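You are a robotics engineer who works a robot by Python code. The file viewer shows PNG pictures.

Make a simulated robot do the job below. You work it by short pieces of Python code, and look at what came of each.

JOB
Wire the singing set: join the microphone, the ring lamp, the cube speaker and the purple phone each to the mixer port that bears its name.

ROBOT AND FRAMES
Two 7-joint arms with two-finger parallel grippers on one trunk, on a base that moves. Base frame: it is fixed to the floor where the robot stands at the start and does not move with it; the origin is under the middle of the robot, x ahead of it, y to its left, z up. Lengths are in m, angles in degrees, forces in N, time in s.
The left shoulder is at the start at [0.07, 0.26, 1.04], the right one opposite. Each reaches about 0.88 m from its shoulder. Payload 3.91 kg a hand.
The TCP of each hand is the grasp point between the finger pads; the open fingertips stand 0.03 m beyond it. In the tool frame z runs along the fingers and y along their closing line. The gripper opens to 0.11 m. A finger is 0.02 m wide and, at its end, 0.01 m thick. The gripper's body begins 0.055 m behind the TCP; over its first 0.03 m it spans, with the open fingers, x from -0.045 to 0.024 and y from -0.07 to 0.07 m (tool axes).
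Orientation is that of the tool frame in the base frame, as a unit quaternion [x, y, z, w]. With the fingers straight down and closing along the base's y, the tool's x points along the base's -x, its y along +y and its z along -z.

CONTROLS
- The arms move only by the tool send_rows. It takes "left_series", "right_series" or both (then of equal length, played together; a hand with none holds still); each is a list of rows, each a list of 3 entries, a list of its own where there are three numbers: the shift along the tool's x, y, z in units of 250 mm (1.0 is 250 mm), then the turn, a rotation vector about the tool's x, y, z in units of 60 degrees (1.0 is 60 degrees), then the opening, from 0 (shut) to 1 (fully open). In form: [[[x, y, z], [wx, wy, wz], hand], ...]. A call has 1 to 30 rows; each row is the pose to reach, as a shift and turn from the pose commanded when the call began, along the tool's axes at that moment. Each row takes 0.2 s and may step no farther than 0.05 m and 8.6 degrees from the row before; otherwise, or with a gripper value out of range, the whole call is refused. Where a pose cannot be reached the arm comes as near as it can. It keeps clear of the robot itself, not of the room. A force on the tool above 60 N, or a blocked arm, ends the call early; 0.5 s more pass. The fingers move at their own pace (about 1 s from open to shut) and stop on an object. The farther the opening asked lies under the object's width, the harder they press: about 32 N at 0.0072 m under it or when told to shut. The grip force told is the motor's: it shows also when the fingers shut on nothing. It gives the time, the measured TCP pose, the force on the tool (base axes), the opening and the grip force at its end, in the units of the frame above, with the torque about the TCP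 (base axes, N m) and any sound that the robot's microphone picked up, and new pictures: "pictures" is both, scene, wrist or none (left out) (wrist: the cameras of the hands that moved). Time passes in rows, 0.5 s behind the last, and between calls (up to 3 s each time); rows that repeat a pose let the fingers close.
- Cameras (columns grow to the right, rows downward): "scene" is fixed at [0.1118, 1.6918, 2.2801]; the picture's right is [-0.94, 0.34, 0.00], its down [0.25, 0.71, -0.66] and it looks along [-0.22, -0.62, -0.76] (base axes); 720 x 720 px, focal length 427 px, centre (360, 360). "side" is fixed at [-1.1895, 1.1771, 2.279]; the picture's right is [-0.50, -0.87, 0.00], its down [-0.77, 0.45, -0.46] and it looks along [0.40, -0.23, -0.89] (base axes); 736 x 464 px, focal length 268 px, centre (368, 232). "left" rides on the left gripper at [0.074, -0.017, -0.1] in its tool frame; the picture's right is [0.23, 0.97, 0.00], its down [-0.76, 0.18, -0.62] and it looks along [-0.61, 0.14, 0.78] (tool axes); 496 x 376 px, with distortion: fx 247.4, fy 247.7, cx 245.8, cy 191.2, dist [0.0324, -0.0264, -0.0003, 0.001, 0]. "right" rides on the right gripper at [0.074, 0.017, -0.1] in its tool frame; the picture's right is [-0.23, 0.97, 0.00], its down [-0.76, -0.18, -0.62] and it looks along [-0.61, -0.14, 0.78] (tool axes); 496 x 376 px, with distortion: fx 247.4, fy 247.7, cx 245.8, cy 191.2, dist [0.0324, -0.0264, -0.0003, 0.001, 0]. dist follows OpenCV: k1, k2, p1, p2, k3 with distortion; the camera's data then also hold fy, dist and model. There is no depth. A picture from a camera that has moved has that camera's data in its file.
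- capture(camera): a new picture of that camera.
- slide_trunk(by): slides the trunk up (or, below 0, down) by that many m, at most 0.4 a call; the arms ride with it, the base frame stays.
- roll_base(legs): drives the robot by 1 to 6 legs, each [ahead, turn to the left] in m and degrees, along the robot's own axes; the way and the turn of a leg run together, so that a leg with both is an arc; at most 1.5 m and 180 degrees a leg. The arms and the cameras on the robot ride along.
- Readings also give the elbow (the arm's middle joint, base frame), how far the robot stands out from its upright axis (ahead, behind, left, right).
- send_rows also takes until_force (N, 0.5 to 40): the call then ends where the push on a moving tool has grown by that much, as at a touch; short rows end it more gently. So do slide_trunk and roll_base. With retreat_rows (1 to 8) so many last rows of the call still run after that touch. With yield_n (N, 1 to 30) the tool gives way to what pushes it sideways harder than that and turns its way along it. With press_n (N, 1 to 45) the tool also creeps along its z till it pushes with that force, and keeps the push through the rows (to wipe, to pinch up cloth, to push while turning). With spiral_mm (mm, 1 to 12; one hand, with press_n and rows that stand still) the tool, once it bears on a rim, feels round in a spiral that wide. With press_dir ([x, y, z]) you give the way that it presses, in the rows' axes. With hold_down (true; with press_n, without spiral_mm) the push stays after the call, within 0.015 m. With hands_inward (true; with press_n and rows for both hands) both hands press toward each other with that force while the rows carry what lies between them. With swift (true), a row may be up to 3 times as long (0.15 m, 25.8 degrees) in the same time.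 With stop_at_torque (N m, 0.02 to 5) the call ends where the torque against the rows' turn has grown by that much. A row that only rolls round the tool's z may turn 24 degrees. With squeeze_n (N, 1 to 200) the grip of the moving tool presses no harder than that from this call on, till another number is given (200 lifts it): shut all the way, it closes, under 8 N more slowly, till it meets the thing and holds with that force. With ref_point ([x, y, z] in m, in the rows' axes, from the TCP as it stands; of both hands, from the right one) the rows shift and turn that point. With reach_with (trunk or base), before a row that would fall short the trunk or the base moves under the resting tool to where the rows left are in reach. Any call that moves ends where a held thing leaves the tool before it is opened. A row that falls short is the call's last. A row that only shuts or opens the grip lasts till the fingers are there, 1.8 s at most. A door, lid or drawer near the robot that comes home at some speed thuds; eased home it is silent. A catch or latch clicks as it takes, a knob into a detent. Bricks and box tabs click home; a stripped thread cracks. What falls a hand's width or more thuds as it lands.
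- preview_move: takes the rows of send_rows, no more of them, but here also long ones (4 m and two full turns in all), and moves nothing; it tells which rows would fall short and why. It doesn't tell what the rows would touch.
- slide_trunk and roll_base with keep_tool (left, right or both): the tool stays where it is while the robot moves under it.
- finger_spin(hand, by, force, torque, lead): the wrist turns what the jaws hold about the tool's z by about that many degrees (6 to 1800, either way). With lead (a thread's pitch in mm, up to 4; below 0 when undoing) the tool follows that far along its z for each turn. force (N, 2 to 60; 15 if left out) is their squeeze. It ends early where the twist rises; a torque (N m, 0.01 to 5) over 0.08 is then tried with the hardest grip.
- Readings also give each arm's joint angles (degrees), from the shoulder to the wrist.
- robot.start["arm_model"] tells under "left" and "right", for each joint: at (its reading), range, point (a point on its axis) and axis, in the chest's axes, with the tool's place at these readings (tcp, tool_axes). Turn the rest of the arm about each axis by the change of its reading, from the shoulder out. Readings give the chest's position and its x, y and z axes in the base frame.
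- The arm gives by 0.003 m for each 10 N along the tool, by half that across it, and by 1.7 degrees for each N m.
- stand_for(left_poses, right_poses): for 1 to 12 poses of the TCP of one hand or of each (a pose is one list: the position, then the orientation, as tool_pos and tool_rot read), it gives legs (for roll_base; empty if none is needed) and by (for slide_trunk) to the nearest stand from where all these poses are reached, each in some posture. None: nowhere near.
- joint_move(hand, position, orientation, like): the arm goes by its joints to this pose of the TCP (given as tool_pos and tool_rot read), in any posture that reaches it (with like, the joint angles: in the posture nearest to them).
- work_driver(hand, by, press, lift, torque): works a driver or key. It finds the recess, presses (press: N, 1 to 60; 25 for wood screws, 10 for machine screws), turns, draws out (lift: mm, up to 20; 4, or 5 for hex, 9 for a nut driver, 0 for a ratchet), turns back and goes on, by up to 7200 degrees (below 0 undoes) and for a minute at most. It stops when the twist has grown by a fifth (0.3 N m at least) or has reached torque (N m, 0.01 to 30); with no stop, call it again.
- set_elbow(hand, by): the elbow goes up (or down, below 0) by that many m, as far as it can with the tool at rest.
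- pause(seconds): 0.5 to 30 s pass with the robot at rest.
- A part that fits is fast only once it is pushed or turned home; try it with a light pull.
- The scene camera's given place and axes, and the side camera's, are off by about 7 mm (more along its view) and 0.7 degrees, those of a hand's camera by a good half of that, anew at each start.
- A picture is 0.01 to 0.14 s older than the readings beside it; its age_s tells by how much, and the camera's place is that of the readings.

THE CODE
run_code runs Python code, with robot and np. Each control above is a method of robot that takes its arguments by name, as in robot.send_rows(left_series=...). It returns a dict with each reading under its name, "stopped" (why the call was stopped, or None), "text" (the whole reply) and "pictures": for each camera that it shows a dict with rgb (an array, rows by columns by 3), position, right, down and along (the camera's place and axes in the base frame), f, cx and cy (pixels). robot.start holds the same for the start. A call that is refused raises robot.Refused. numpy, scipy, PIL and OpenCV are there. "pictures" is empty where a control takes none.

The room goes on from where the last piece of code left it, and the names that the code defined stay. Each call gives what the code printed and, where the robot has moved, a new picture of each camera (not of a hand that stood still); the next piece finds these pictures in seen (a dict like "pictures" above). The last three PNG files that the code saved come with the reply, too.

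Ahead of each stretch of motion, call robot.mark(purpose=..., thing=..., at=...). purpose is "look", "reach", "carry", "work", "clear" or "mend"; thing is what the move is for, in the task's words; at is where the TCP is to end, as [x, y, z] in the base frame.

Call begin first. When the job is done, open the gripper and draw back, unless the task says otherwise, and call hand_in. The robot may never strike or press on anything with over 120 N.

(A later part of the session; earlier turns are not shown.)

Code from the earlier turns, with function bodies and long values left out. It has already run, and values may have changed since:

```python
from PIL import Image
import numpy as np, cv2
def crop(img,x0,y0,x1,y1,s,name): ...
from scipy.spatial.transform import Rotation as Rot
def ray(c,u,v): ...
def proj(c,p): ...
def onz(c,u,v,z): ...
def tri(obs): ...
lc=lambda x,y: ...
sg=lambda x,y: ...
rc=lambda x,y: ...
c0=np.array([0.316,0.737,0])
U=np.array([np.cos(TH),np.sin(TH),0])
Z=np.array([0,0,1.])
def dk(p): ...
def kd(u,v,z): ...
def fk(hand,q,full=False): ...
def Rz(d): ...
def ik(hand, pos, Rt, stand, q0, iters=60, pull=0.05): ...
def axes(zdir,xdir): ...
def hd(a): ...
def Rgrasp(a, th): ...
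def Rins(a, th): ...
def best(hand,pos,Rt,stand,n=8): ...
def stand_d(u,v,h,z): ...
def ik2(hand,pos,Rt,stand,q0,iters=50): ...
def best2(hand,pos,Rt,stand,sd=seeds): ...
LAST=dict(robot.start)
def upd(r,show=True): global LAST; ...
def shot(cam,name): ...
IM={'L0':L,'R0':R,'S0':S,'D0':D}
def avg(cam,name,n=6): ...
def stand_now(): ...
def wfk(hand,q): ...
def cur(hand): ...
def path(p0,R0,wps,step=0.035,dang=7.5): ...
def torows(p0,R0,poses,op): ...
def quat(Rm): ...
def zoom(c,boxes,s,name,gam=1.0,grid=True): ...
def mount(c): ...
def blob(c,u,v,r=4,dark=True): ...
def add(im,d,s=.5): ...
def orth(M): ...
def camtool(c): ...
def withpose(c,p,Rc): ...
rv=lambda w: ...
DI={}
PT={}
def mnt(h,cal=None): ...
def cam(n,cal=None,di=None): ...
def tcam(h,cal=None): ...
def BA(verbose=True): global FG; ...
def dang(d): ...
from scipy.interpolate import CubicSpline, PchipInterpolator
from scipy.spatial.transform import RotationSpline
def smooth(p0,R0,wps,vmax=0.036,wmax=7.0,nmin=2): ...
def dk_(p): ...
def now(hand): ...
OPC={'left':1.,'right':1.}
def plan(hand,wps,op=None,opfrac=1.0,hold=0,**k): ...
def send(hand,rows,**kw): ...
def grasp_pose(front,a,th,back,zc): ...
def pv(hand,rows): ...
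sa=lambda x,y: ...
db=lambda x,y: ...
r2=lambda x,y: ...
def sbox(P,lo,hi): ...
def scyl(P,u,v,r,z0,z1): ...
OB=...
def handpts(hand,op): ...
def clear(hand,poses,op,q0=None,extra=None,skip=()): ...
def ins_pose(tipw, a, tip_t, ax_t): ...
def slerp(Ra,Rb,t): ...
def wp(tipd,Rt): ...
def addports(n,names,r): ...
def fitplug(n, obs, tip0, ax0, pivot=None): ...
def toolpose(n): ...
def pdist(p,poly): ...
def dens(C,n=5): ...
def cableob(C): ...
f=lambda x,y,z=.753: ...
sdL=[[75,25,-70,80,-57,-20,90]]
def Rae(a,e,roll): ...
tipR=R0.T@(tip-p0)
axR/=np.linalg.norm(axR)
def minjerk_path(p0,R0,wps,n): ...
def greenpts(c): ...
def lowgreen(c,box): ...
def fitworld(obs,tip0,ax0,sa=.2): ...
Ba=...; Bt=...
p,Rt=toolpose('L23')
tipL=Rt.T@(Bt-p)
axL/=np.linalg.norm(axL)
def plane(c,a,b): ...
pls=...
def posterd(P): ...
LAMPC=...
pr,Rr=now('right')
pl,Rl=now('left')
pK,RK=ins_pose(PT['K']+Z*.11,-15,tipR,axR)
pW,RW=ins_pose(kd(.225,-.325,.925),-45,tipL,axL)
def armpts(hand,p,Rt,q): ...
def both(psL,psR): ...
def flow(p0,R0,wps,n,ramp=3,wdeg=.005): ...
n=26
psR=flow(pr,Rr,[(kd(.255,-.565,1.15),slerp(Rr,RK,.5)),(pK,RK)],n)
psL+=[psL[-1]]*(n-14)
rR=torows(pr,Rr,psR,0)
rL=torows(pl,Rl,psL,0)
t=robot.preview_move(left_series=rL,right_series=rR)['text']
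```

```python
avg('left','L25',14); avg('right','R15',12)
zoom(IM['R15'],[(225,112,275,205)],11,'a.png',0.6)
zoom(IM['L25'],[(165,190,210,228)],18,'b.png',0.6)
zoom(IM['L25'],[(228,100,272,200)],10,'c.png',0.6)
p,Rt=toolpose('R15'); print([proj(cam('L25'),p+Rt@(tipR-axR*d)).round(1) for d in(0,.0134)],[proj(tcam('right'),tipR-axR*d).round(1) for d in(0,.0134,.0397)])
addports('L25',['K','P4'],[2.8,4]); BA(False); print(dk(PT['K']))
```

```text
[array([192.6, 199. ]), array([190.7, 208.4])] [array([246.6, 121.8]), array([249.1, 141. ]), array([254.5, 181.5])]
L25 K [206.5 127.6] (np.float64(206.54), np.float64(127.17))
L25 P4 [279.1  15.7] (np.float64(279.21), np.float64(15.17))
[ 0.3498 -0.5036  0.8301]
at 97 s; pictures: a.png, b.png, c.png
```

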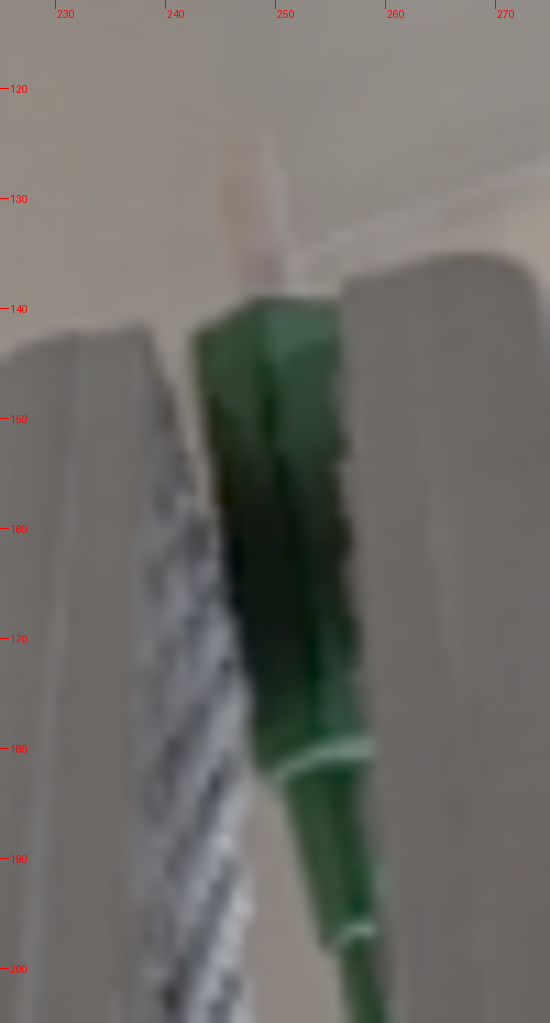

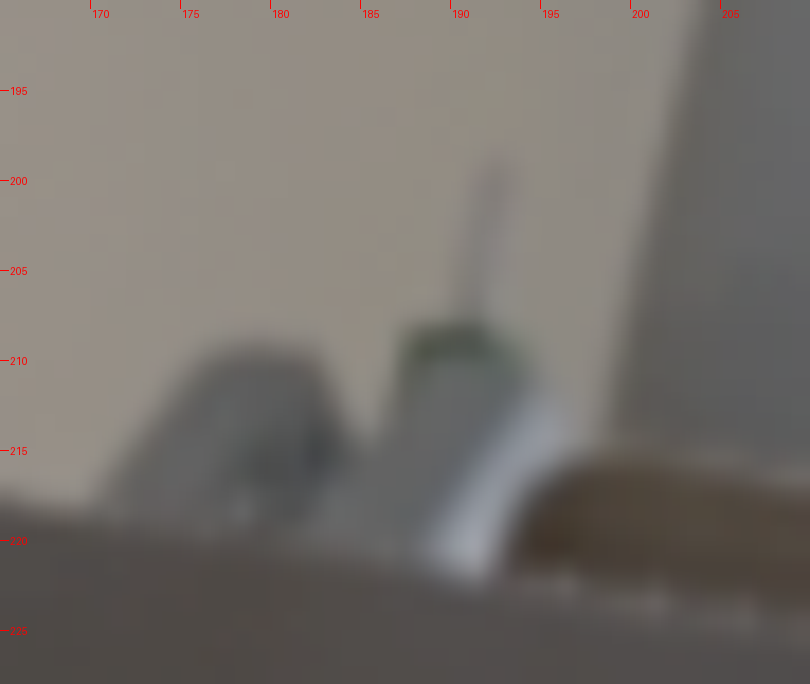

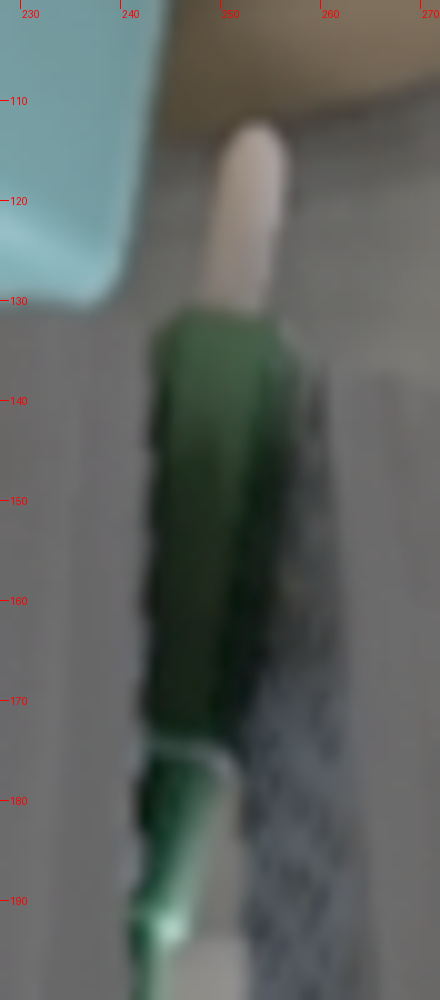

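```python
pr,Rr=toolpose('R15'); pK,RK=ins_pose(PT['K']+Z*.004,-15,tipR,axR)
ps=smooth(pr,Rr,[(pK,RK)],vmax=.02)
rows=torows(pr,Rr,ps,0)
if pv('right',rows+torows(pr,Rr,[(pK-Z*.02,RK)],0)):
    robot.mark(purpose='carry',thing="the green lead's plug to the cube speaker",at=pK.tolist())
    r=send('right',rows)
    c=avg('right','R16',8); zoom(c,[(205,90,295,200)],9,'a.png',0.7)
    c=avg('left','L26',12); zoom(c,[(185,108,230,150)],20,'b.png',0.8)
    p,Rt=toolpose('R16'); print(proj(cam('R16'),PT['K']),dk(p+Rt@tipR),Rt@axR,proj(cam('L26'),p+Rt@tipR))
```

```text
8 rows: every row is in reach
t 98.4 stopped None | desk [ 0.3275 -0.4964  0.8835] F [-0.5, 0.1, -0.8] T [-0.01, 0.01, -0.01] op 0.0084 gf 31.6 q [73.9, 5.7, -91.8, 47.4, -55.4, -40.4, 141.5]
   > right joints allow a turn about the tool's z of: [180.0, -350.0]
[244.5092 117.0192] [ 0.3493 -0.5025  0.8343] [ 0.0034  0.0049 -1.    ] [206.5065 129.6414]
at 98 s; pictures: scene, right, side, a.png, b.png
```

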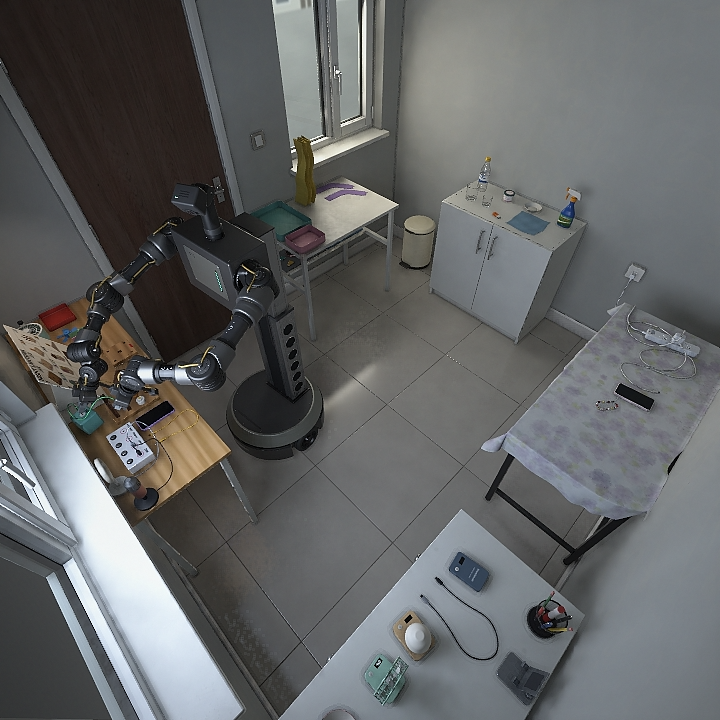

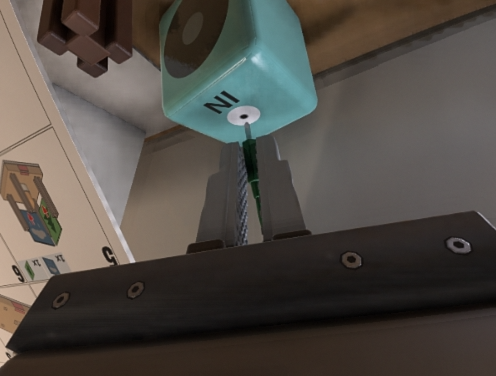

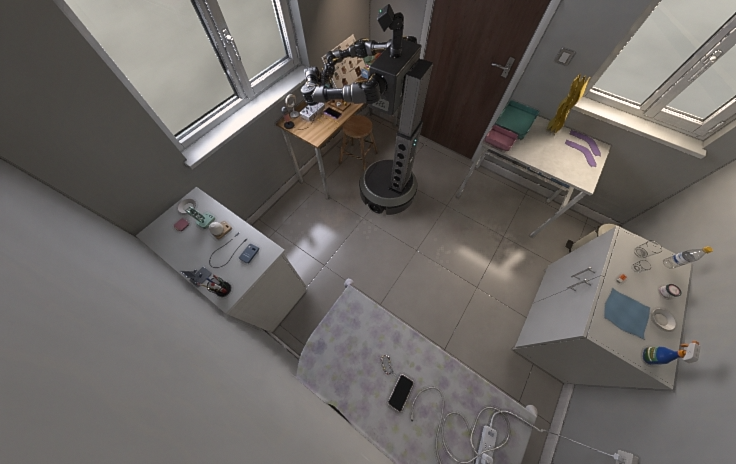

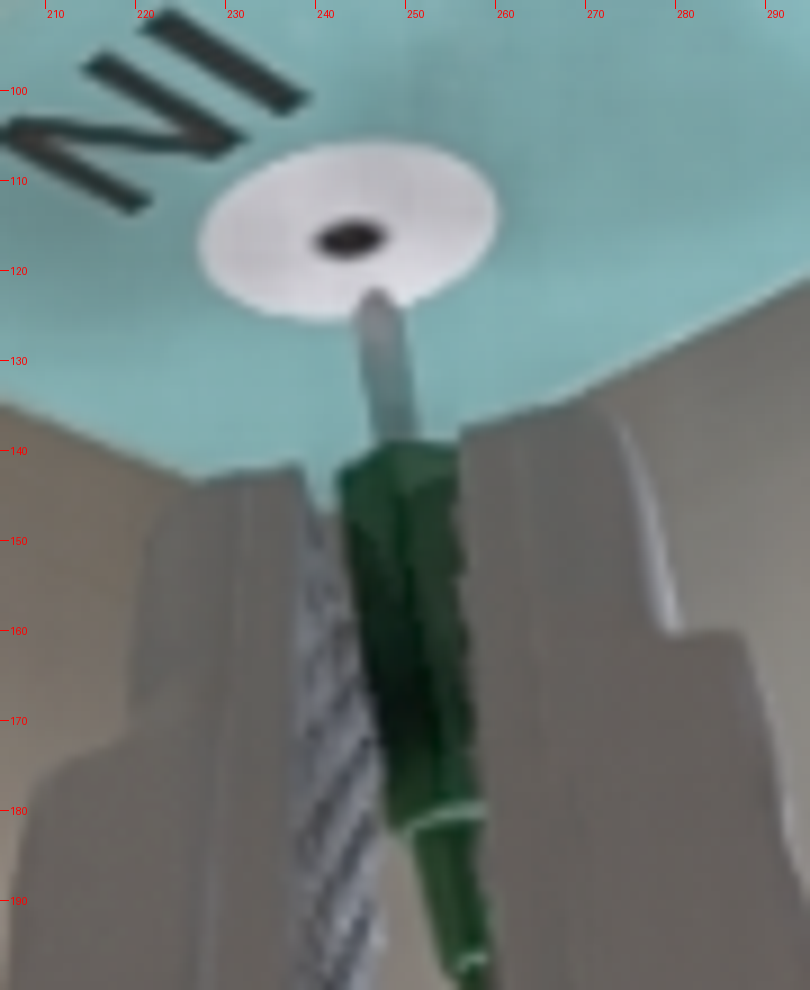

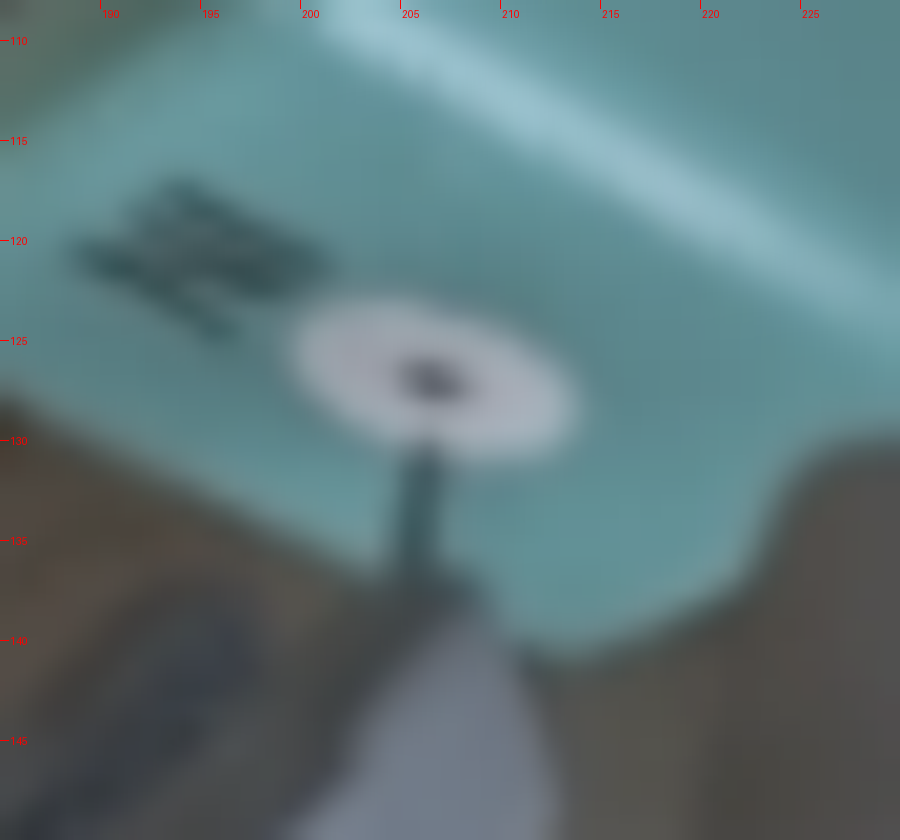

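```python
add('R16',dict(K=(243.9,116.5)),.3); add('L26',dict(K=(206.6,127.1)),.3); BA(False)
p0,R0=toolpose('R16'); tipw=p0+R0@tipR
th_=tri([(cam('R16'),243.9,116.5),(cam('L26'),206.6,127.1)]); tt=tri([(cam('R16'),246.7,121.9),(cam('L26'),206.3,129.7)])
print('K',dk(PT['K']),'tip',dk(tipw),'| tri',dk(th_[0]),dk(tt[0]),tt[1])
dl=(PT['K']-tipw)*[1,1,0]; print(dk(c0+dl))
ps=[(p0+dl,R0)]+[(p0+dl-Z*z,R0) for z in np.arange(.001,.0141,.001)]
robot.mark(purpose='work',thing="press the green lead's plug into the cube speaker",at=(p0+dl-Z*.0175).tolist())
r=send('right',torows(p0,R0,ps,0),until_force=3.5)
c=avg('right','R17',6); zoom(c,[(205,90,295,200)],9,'a.png',0.7)
p,Rt=toolpose('R17'); print(dk(p+Rt@tipR))
```

```text
K [ 0.3498 -0.5038  0.8299] tip [ 0.3494 -0.5023  0.8344] | tri [ 0.3498 -0.5038  0.8298] [ 0.3486 -0.502   0.8351] [[0.0, 0.0], [-0.0, -0.0]]
[ 0.0004 -0.0014  0.    ]
t 101.7 stopped stopped in row 14 (right hand): the force on the tool changed by as much as was asked; the commanded pose now lies on the row's line, as far along as the tool got | desk [ 0.329  -0.4968  0.8721] F [-0.1, 0.1, -2.5] T [-0.05, 0.04, 0.02] op 0.0084 gf 31.5 q [73.3, 5.0, -94.0, 45.5, -53.3, -38.7, 141.3]
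   > right joints allow a turn about the tool's z of: [180.0, -350.0]
   > stopped in row 14 (right hand): the force on the tool changed by as much as was asked; the commanded pose now lies on the row's line, as far along as the tool got
[ 0.3507 -0.5027  0.8243]
at 102 s; pictures: scene, right, side, a.png
```

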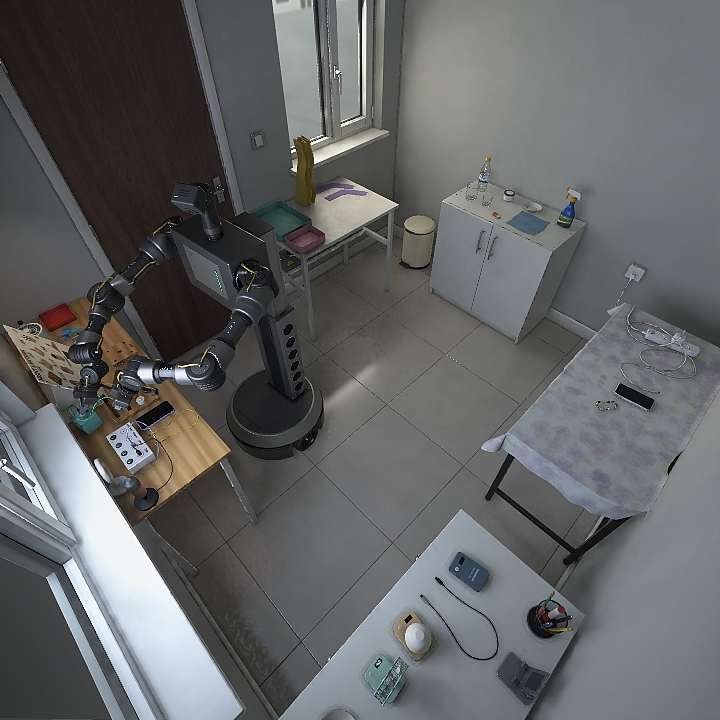

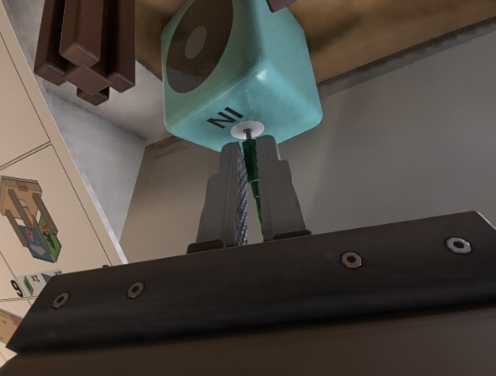

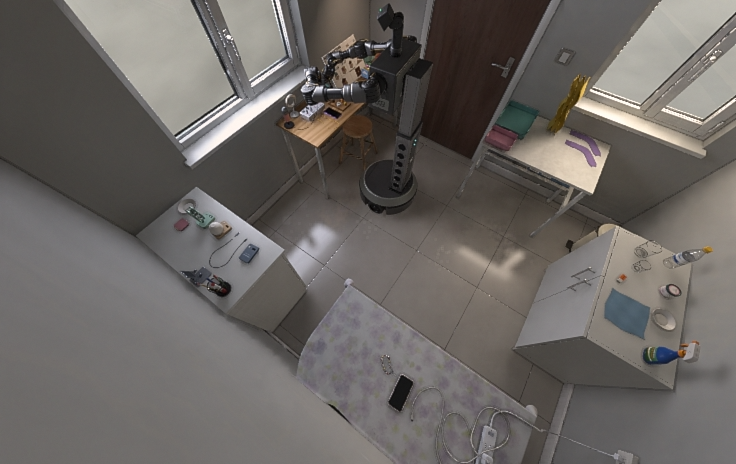

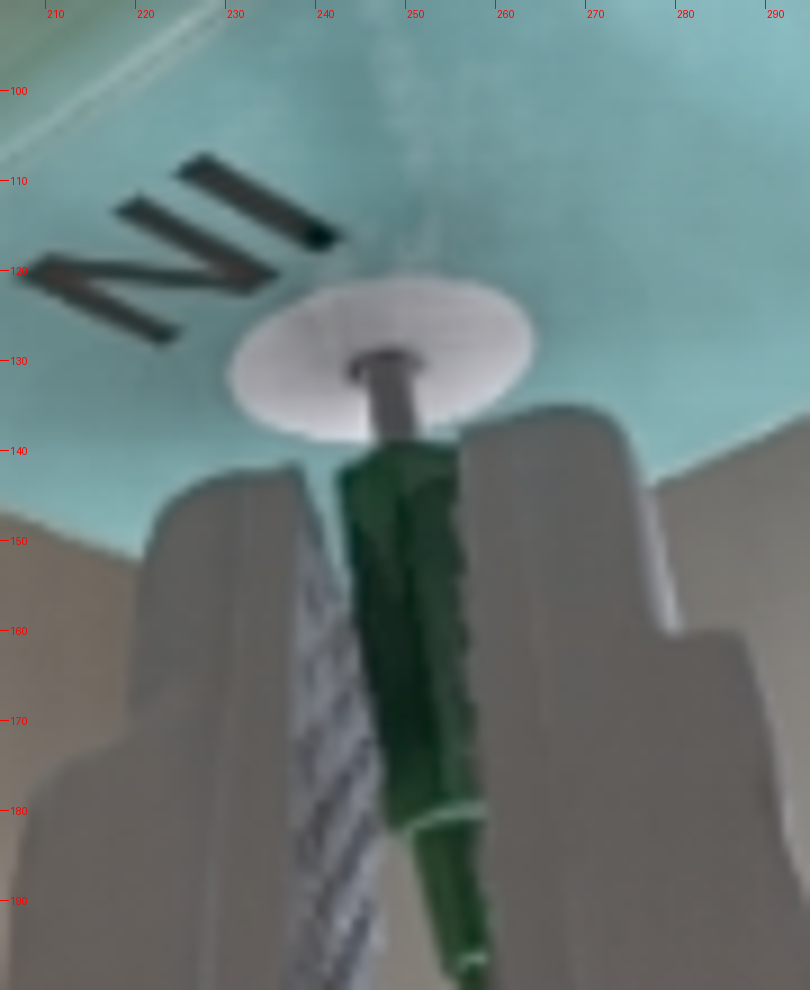

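```python
p0,R0=toolpose('R17')
ps=[(p0-Z*z,R0) for z in np.arange(.0015,.0151,.0015)]
r=send('right',torows(p0,R0,ps,0),until_force=18)
c=avg('right','R18',6); zoom(c,[(205,100,295,200)],8,'a.png',0.7)
p,Rt=toolpose('R18'); print(dk(p+Rt@tipR))
```

```text
t 104.1 stopped None | desk [ 0.3281 -0.4968  0.8629] F [-2.7, -1.8, 8.6] T [-0.08, -0.07, -0.03] op 0.0084 gf 32.3 q [72.3, 4.4, -94.6, 43.8, -51.3, -38.7, 140.0]
   > right joints allow a turn about the tool's z of: [180.0, -350.0]
   > heard: snap
[ 0.3501 -0.5029  0.8152]
at 104 s; pictures: scene, right, side, a.png
```

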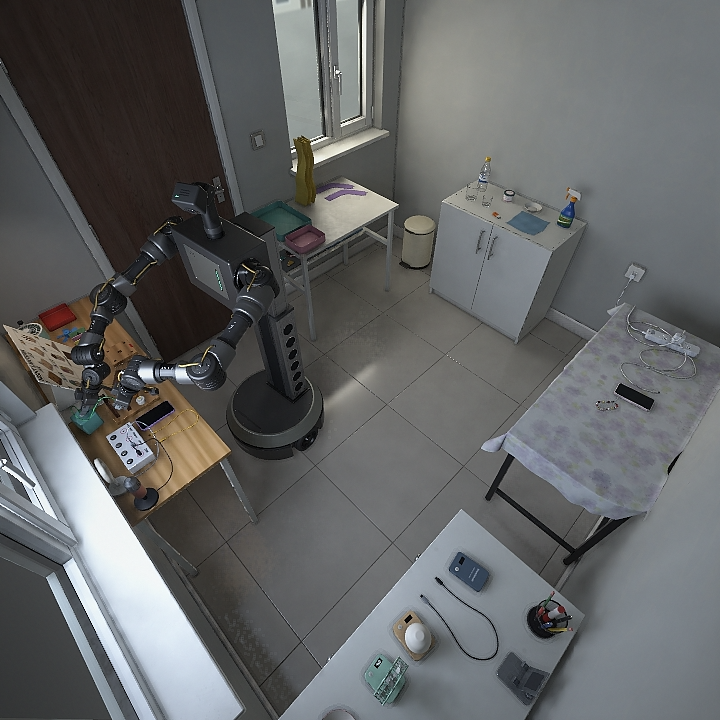

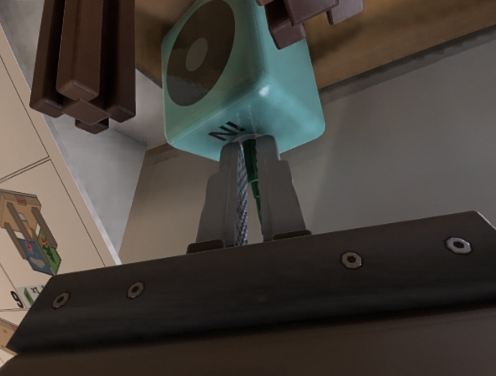

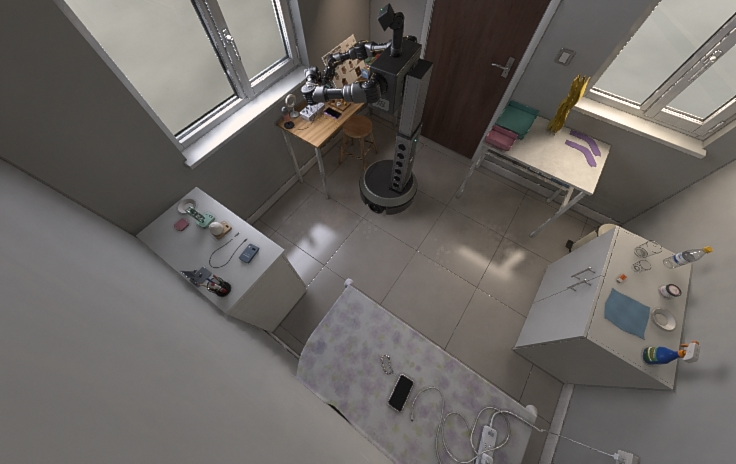

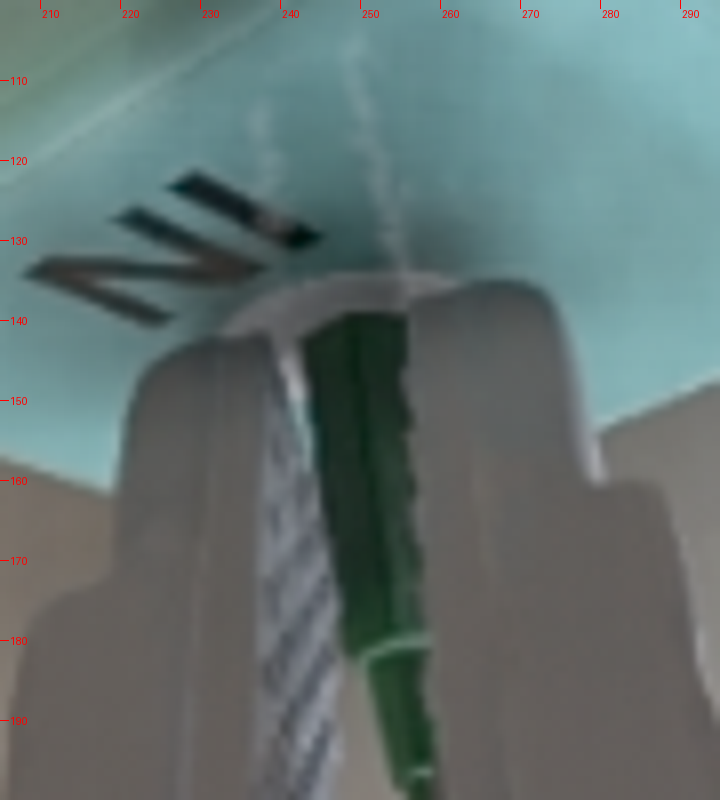

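```python
p0,R0=toolpose('R18')
r=send('right',torows(p0,R0,[(p0+Z*z,R0) for z in (.003,.005,.0058,.0058,.0058)],0))
c=avg('right','R19',4); zoom(c,[(205,100,295,200)],7,'a.png',0.7)
p,Rt=toolpose('R19'); print(dk(p+Rt@tipR))
c=cam('R2'); f=lambda x,y,z=.752:dk_(onz(c,130+x/4,y/4,z))
Y=np.array([f(*p) for p in[(580,515),(578,440),(560,350),(538,270),(536,210),(565,165),(620,135),(680,130),(730,155),(752,210),(742,290),(718,380),(698,480)]]); print(Y.round(3)); print('len boot to boot',np.linalg.norm(np.diff(Y,axis=0),axis=1).sum())
print('phone',[f(*p,.76).round(3) for p in((325,328),(480,308),(515,605),(385,620))])
print('finials',f(230,545,.80),f(122,570,.81),f(128,460,.78),'tray',f(260,385,.762),f(340,722,.762))
```

```text
t 105.1 stopped None | desk [ 0.3284 -0.4969  0.863 ] F [-0.3, -1.6, 0.0] T [0.0, 0.03, -0.03] op 0.0084 gf 31.9 q [72.4, 4.6, -94.2, 44.2, -51.8, -38.6, 140.1]
   > right joints allow a turn about the tool's z of: [180.0, -350.0]
[ 0.3501 -0.5026  0.8148]
[[ 0.172 -0.285  0.752]
 [ 0.134 -0.283  0.752]
 [ 0.092 -0.289  0.752]
 [ 0.058 -0.296  0.752]
 [ 0.035 -0.295  0.752]
 [ 0.02  -0.282  0.752]
 [ 0.013 -0.26   0.752]
 [ 0.015 -0.236  0.752]
 [ 0.026 -0.216  0.752]
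 [ 0.047 -0.206  0.752]
 [ 0.078 -0.209  0.752]
 [ 0.115 -0.218  0.752]
 [ 0.161 -0.226  0.752]]
len boot to boot 0.3673427790208148
phone [array([ 0.066, -0.391,  0.76 ]), array([ 0.067, -0.323,  0.76 ]), array([ 0.214, -0.322,  0.76 ]), array([ 0.213, -0.391,  0.76 ])]
finials [ 0.1427 -0.4482  0.8   ] [ 0.1438 -0.4972  0.81  ] [ 0.1051 -0.4887  0.78  ] tray [ 0.0857 -0.4249  0.762 ] [ 0.2742 -0.4284  0.762 ]
at 105 s; pictures: scene, side, a.png
```

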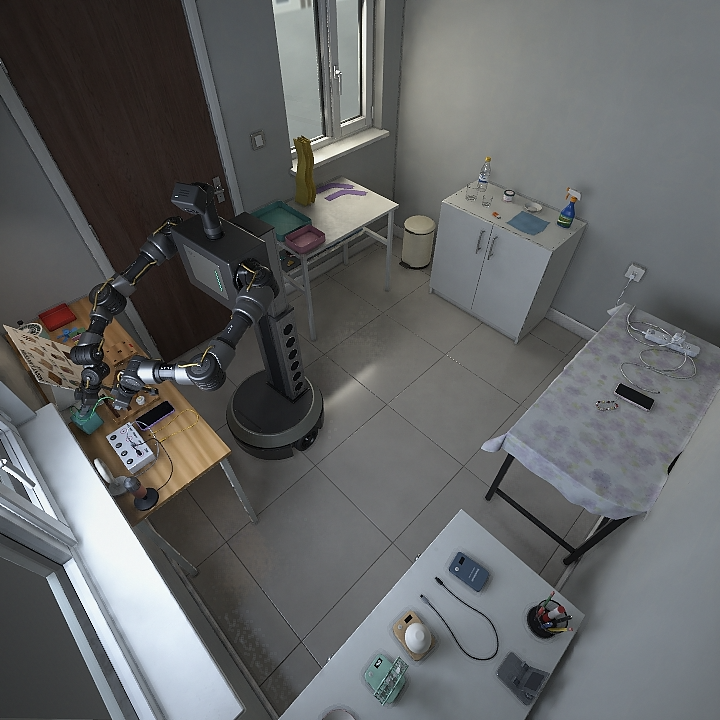

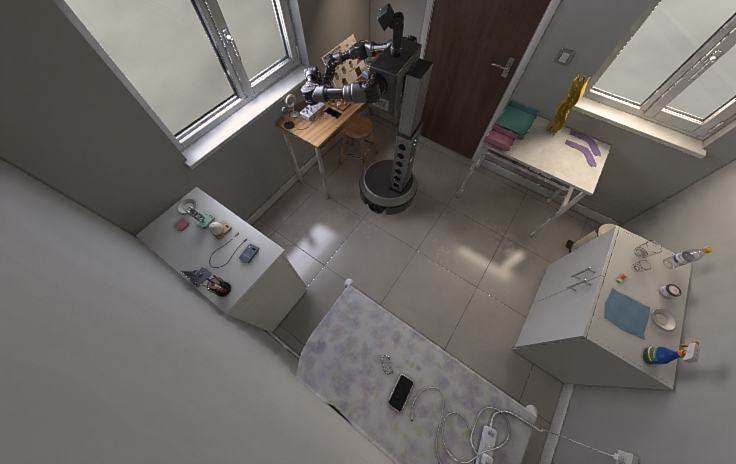

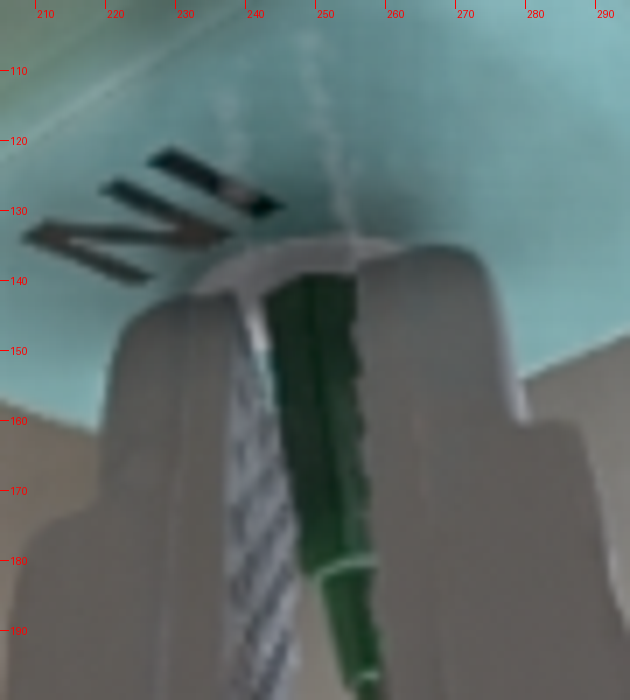

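```python
p0,R0=toolpose('R19')
r=send('right',torows(p0,R0,[(p0+Z*.0012,R0)]*3,0))
c=avg('right','R20',4); zoom(c,[(205,100,295,200)],7,'a.png',0.7)
RH=Rins(80,0)
for a,t in((90,0),(70,0),(90,10),(60,10)):
    o=best2('right',kd(.165,-.35,.79),Rins(a,t),stand_now(),[[60,10,-80,60,-50,10,80]]); print(a,t,[(round(m),q.round()) for m,q in o])
p0,R0=now('right'); zt=R0[:,2]; pa=p0-Z*.001
RH=Rins(90,5)
wps=[(pa-zt*.012+Z*.003,R0),(pa-zt*.055+Z*.025,R0),(kd(.22,-.53,.99),slerp(R0,RH,.3)),(kd(.16,-.59,.98),RH)]
ps=[(pa,R0)]*2+smooth(pa,R0,wps,vmax=.025)
clear('right',ps,.022,LAST['right_joint angles'])
pl,Rl=now('left'); both([(pl,Rl)]*len(ps),ps)
rowsR=torows(p0,R0,ps,[.14]+[.022/.11]*(len(ps)-1)); pv('right',rowsR)
```

```text
t 105.8 stopped None | desk [ 0.329  -0.4978  0.8644] F [-0.1, 0.5, -4.4] T [0.02, 0.09, 0.01] op 0.0084 gf 32.4 q [72.5, 4.7, -94.0, 44.3, -52.0, -38.5, 140.0]
   > right joints allow a turn about the tool's z of: [180.0, -350.0]
90 0 [(2, array([  73.,  -21., -135.,   26.,  -56.,   25.,   67.]))]
70 0 [(2, array([  73.,  -21., -134.,   26.,  -57.,   25.,   86.]))]
90 10 [(14, array([ 67.,  -9., -91.,  32., -65.,  -7.,  43.]))]
60 10 [(18, array([ 61.,  -5., -75.,  40., -66., -28.,  68.]))]
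clear {'spk': (0.0017, 0, [0.01, 0.021, 0.03]), 'posts': (0.0109, 1, [0.082, 0.019, -0.11]), 'poster': (0.0287, 1, [-0.045, -0.07, -0.055])} jm -50 [  35.   -2.   -1.  100.    5. -115.  -86.]
gap, lead span [(0.065, 0.244), (0.065, 0.244), (0.059, 0.234), (0.052, 0.219), (0.05, 0.205), (0.056, 0.196), (0.061, 0.19), (0.06, 0.189), (0.078, 0.193), (0.091, 0.198), (0.096, 0.202), (0.097, 0.206), (0.103, 0.21), (0.111, 0.215), (0.121, 0.22), (0.132, 0.225), (0.144, 0.23), (0.155, 0.235), (0.167, 0.24), (0.176, 0.245), (0.182, 0.25), (0.184, 0.253), (0.185, 0.254)]
23 rows: every row is in reach
at 106 s; pictures: scene, side, a.png
```

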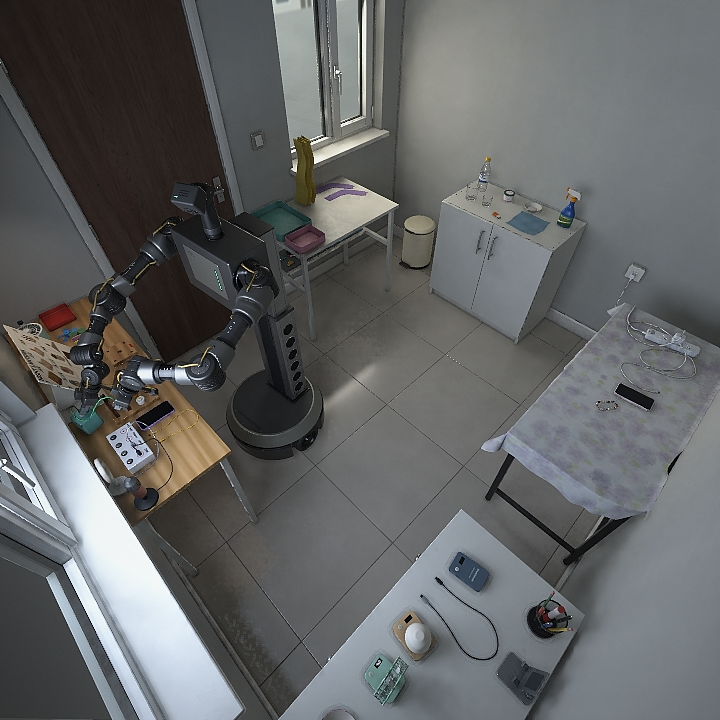

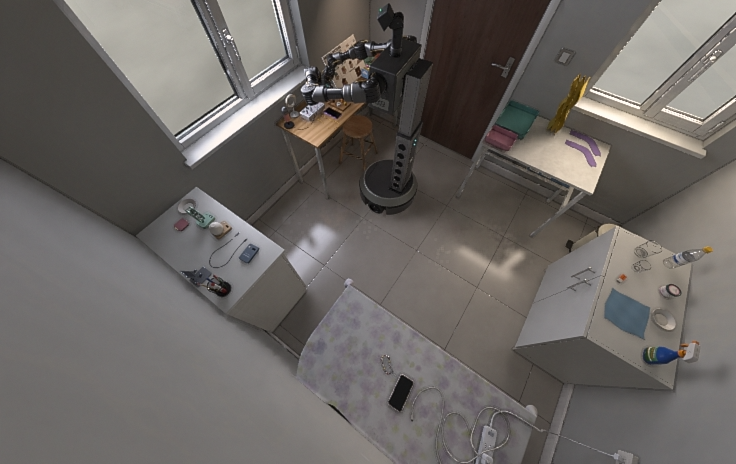

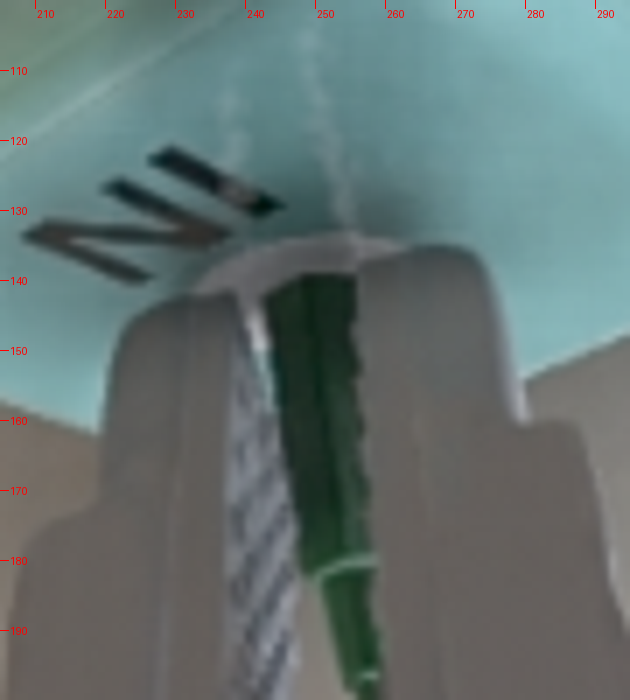

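```python
p0,R0=now('right'); zt=R0[:,2]; pa=p0-Z*.0012
RH=Rins(65,25)
wps=[(pa-zt*.012+Z*.004,R0),(pa-zt*.05+Z*.03,slerp(R0,RH,.05)),(kd(.235,-.53,.985),slerp(R0,RH,.45)),(kd(.17,-.57,.97),RH)]
ps=[(pa,R0)]*2+smooth(pa,R0,wps,vmax=.025)
clear('right',ps,.022,LAST['right_joint angles'])
pl,Rl=now('left'); both([(pl,Rl)]*len(ps),ps)
rowsR=torows(p0,R0,ps,[.14]+[.022/.11]*(len(ps)-1))
if pv('right',rowsR):
    robot.mark(purpose='clear',thing="the plug in the cube speaker",at=ps[-1][0].tolist())
    r=send('right',rowsR)
    c=avg('scene','S12',4); DI['S12']=DI['S0']; zoom(c,[(20,330,200,490)],6,'a.png',0.7)
    avg('left','L27',8); avg('right','R21',8)
    Image.fromarray(np.vstack([IM['L27']['rgb'][:250],IM['R21']['rgb'][:250]])).resize((1240,1250),Image.LANCZOS).save('b.png')
```

```text
clear {'spk': (0.0015, 0, [0.01, 0.021, 0.03]), 'posts': (0.0107, 1, [0.082, 0.019, -0.11]), 'poster': (0.0286, 1, [-0.045, -0.07, -0.055])} jm -50 [  31.   -9.    9.  103.   18. -115.  -78.]
gap, lead span [(0.065, 0.244), (0.065, 0.244), (0.059, 0.234), (0.053, 0.217), (0.057, 0.203), (0.069, 0.194), (0.066, 0.191), (0.079, 0.192), (0.097, 0.197), (0.106, 0.201), (0.107, 0.204), (0.114, 0.208), (0.124, 0.213), (0.137, 0.218), (0.151, 0.224), (0.162, 0.228), (0.168, 0.231)]
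17 rows: every row is in reach
t 109.8 stopped None | desk [ 0.1695 -0.5692  0.9699] F [0.2, 0.0, -0.1] T [0.0, -0.03, 0.0] op 0.0224 gf 0.1 q [79.4, 41.4, -85.8, 98.9, -63.1, -6.9, 84.6]
   > right joints allow a turn about the tool's z of: [90.0, -270.0]
at 110 s; pictures: scene, right, side, a.png, b.png
```

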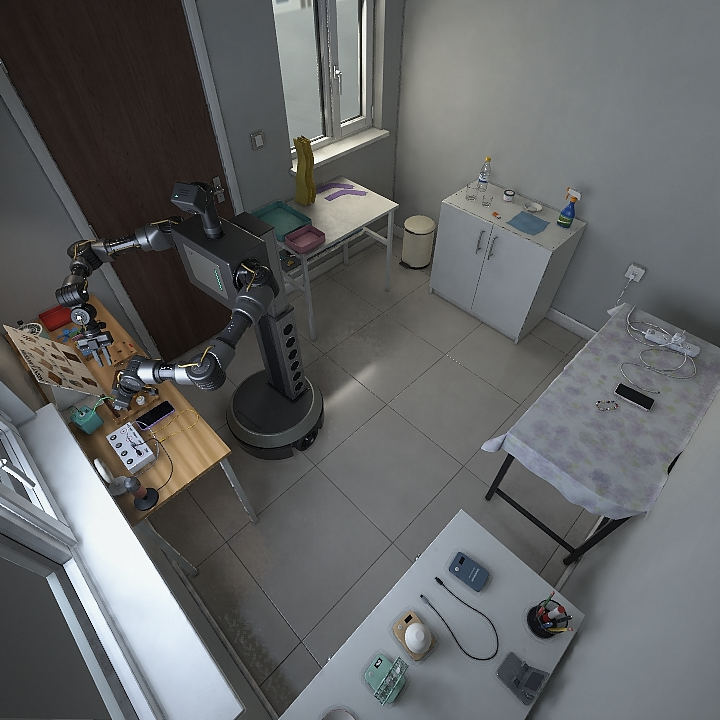

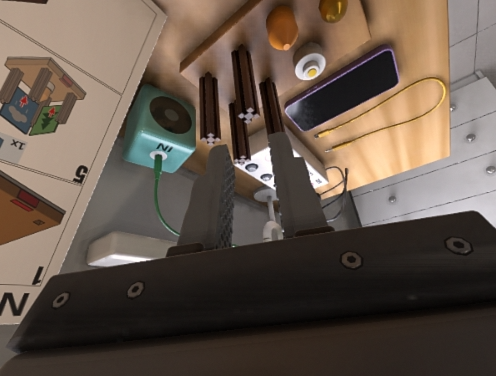

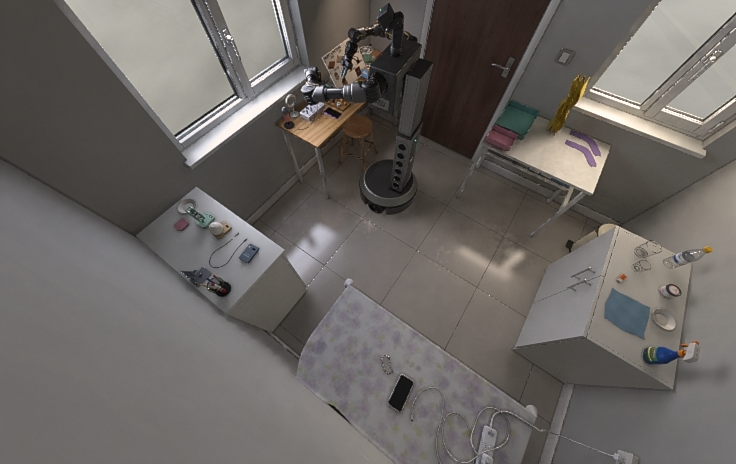

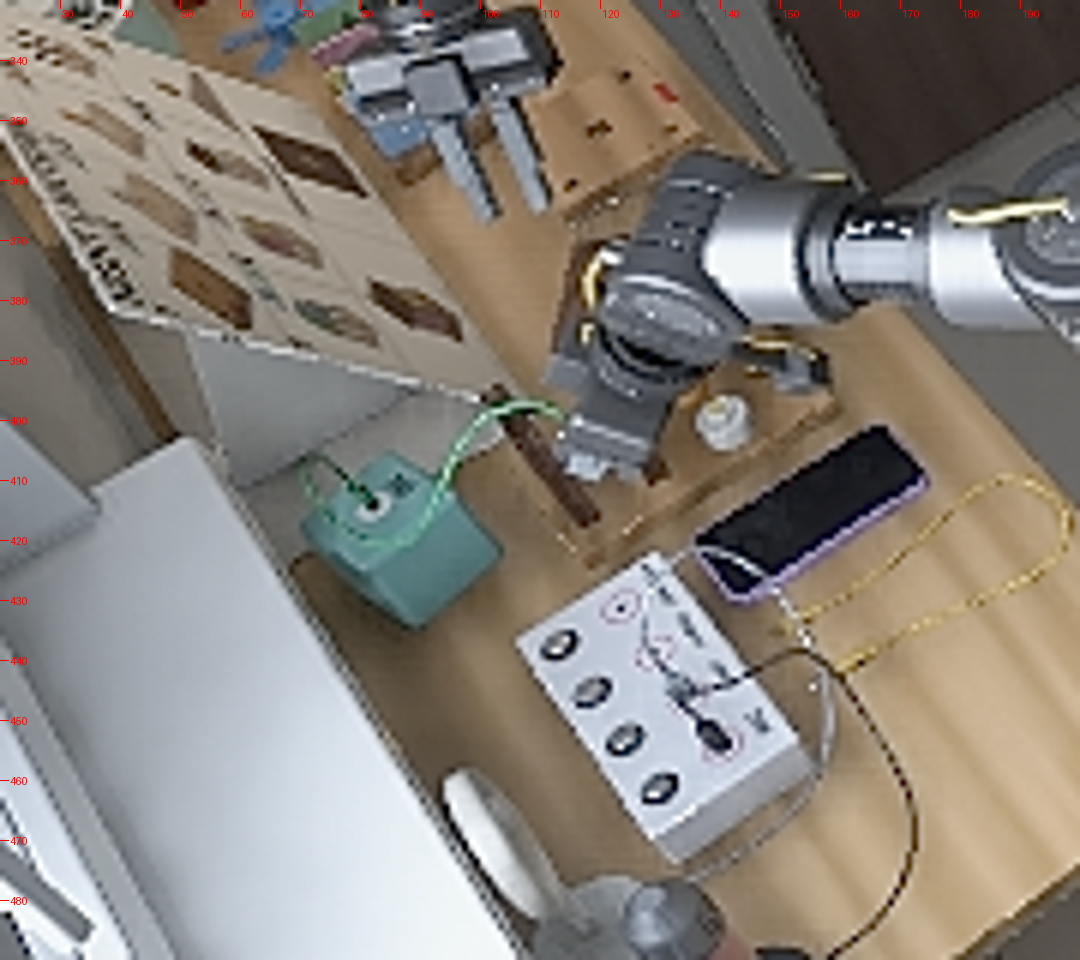

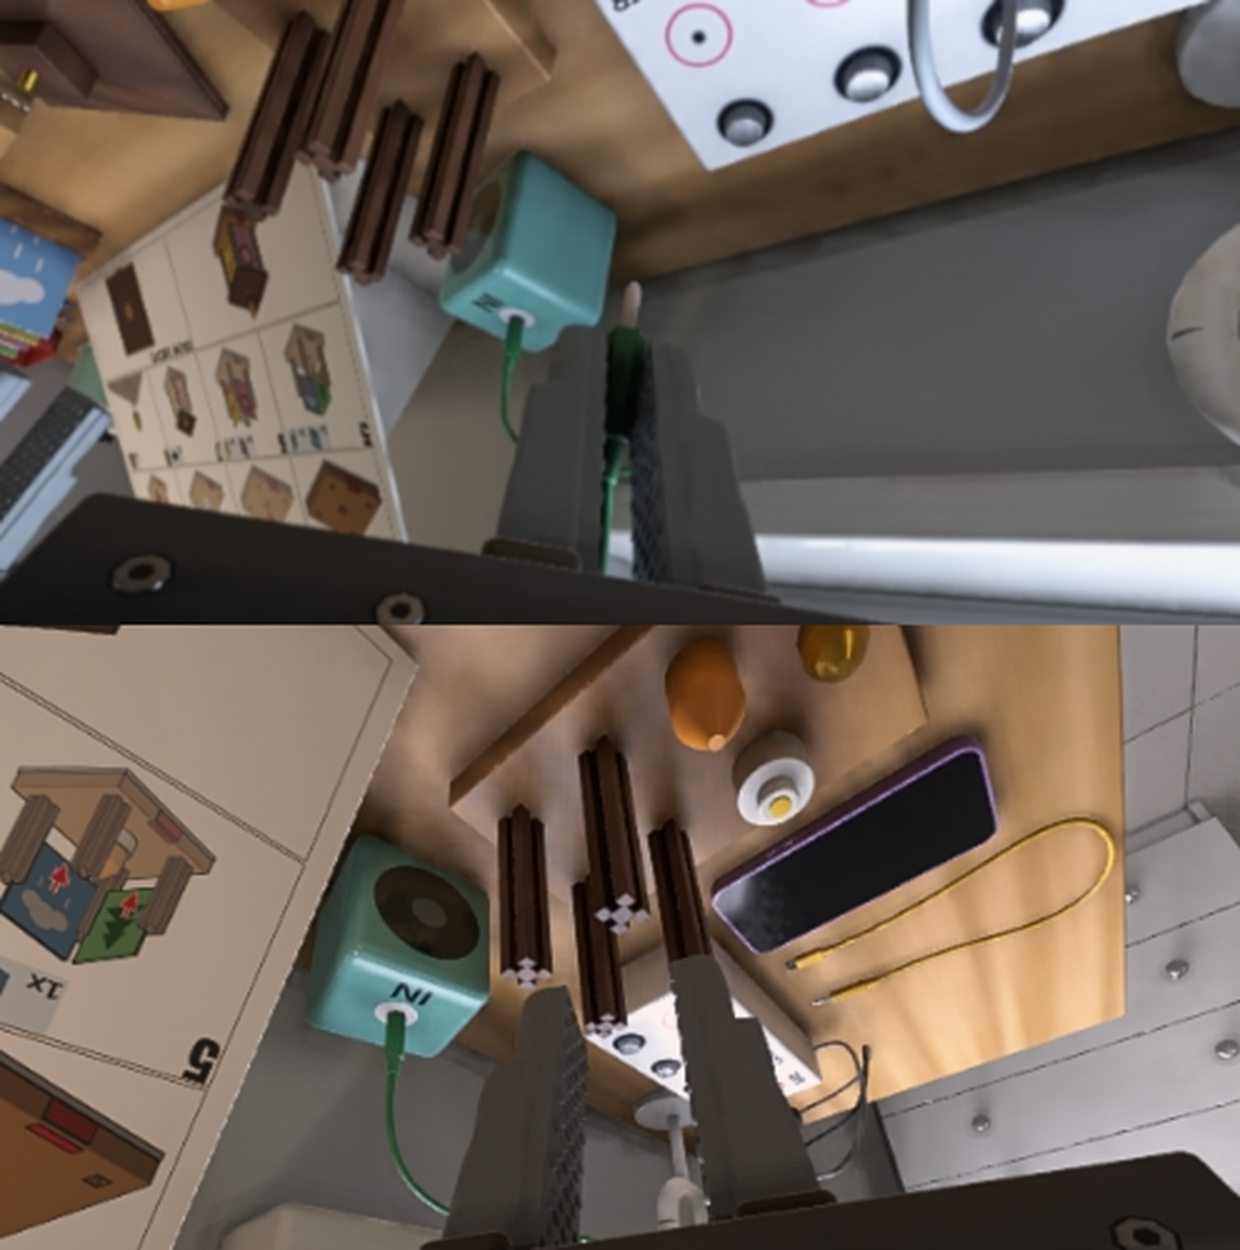

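```python
pl,Rl=now('left'); p4,R4=ins_pose(PT['P4']+Z*.005,-7,tipL,axL)
ps=smooth(pl,Rl,[(p4+Z*.06-U*.008,slerp(Rl,R4,.85)),(p4,R4)],vmax=.022)
clear('left',ps,.009,LAST['left_joint angles'])
rL=torows(pl,Rl,ps,0); rR=[[[0,0,0],[0,0,0],.05/.11]]*len(rL)
if pv('left',rL):
    robot.mark(purpose='carry',thing="the green lead's plug to the SPEAKER port",at=p4.tolist())
    r=upd(robot.send_rows(left_series=rL,right_series=rR)); OPC['right']=.05/.11
    c=avg('left','L28',8); zoom(c,[(210,80,300,200)],9,'a.png',0.7)
    c=avg('right','R22',12); zoom(c,[(245,135,305,195)],16,'b.png',1.0)
    p,Rt=toolpose('L28'); print(proj(cam('L28'),PT['P4']),dk(p+Rt@tipL),Rt@axL,[proj(cam('R22'),p+Rt@(tipL-axL*d)).round(1) for d in(0,.0134,.0397)],proj(cam('R22'),PT['P4']))
    c=avg('scene','S13',4); DI['S13']=DI['S0']; zoom(c,[(20,330,200,490)],6,'c.png',0.7)
```

```text
clear {'mixer': (0.0203, 8, [0.01, -0.004, 0.03]), 'knobs': (0.0254, 8, [-0.01, 0.014, 0.03]), 'posts': (0.0392, 8, [0.024, -0.07, -0.055]), 'lampcable': (0.0206, 8, [-0.01, 0.07, -0.055])} jm 27 [ 48.   4. -57.  63. -30. -56.  74.]
9 rows: every row is in reach
t 112.0 stopped None
  left desk [ 0.2532 -0.3429  0.8448] F [0.6, -0.5, -0.5] op 0.0086 gf 31.2 q [65.4, 5.1, -90.1, 61.8, -39.0, -40.9, 112.1]
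  right desk [ 0.169  -0.5698  0.9716] F [-0.2, -0.7, 0.2] op 0.0502 gf 0.0 q [79.5, 41.4, -85.8, 99.1, -63.2, -6.9, 84.8]
[254.3993 104.7413] [ 0.269  -0.3446  0.7996] [ 0.0051  0.0042 -1.    ] [array([271.5, 160.5]), array([272.6, 167.2]), array([275.1, 181. ])] [271.3423 157.5423]
at 112 s; pictures: scene, right, left, side, a.png, b.png, c.png
```

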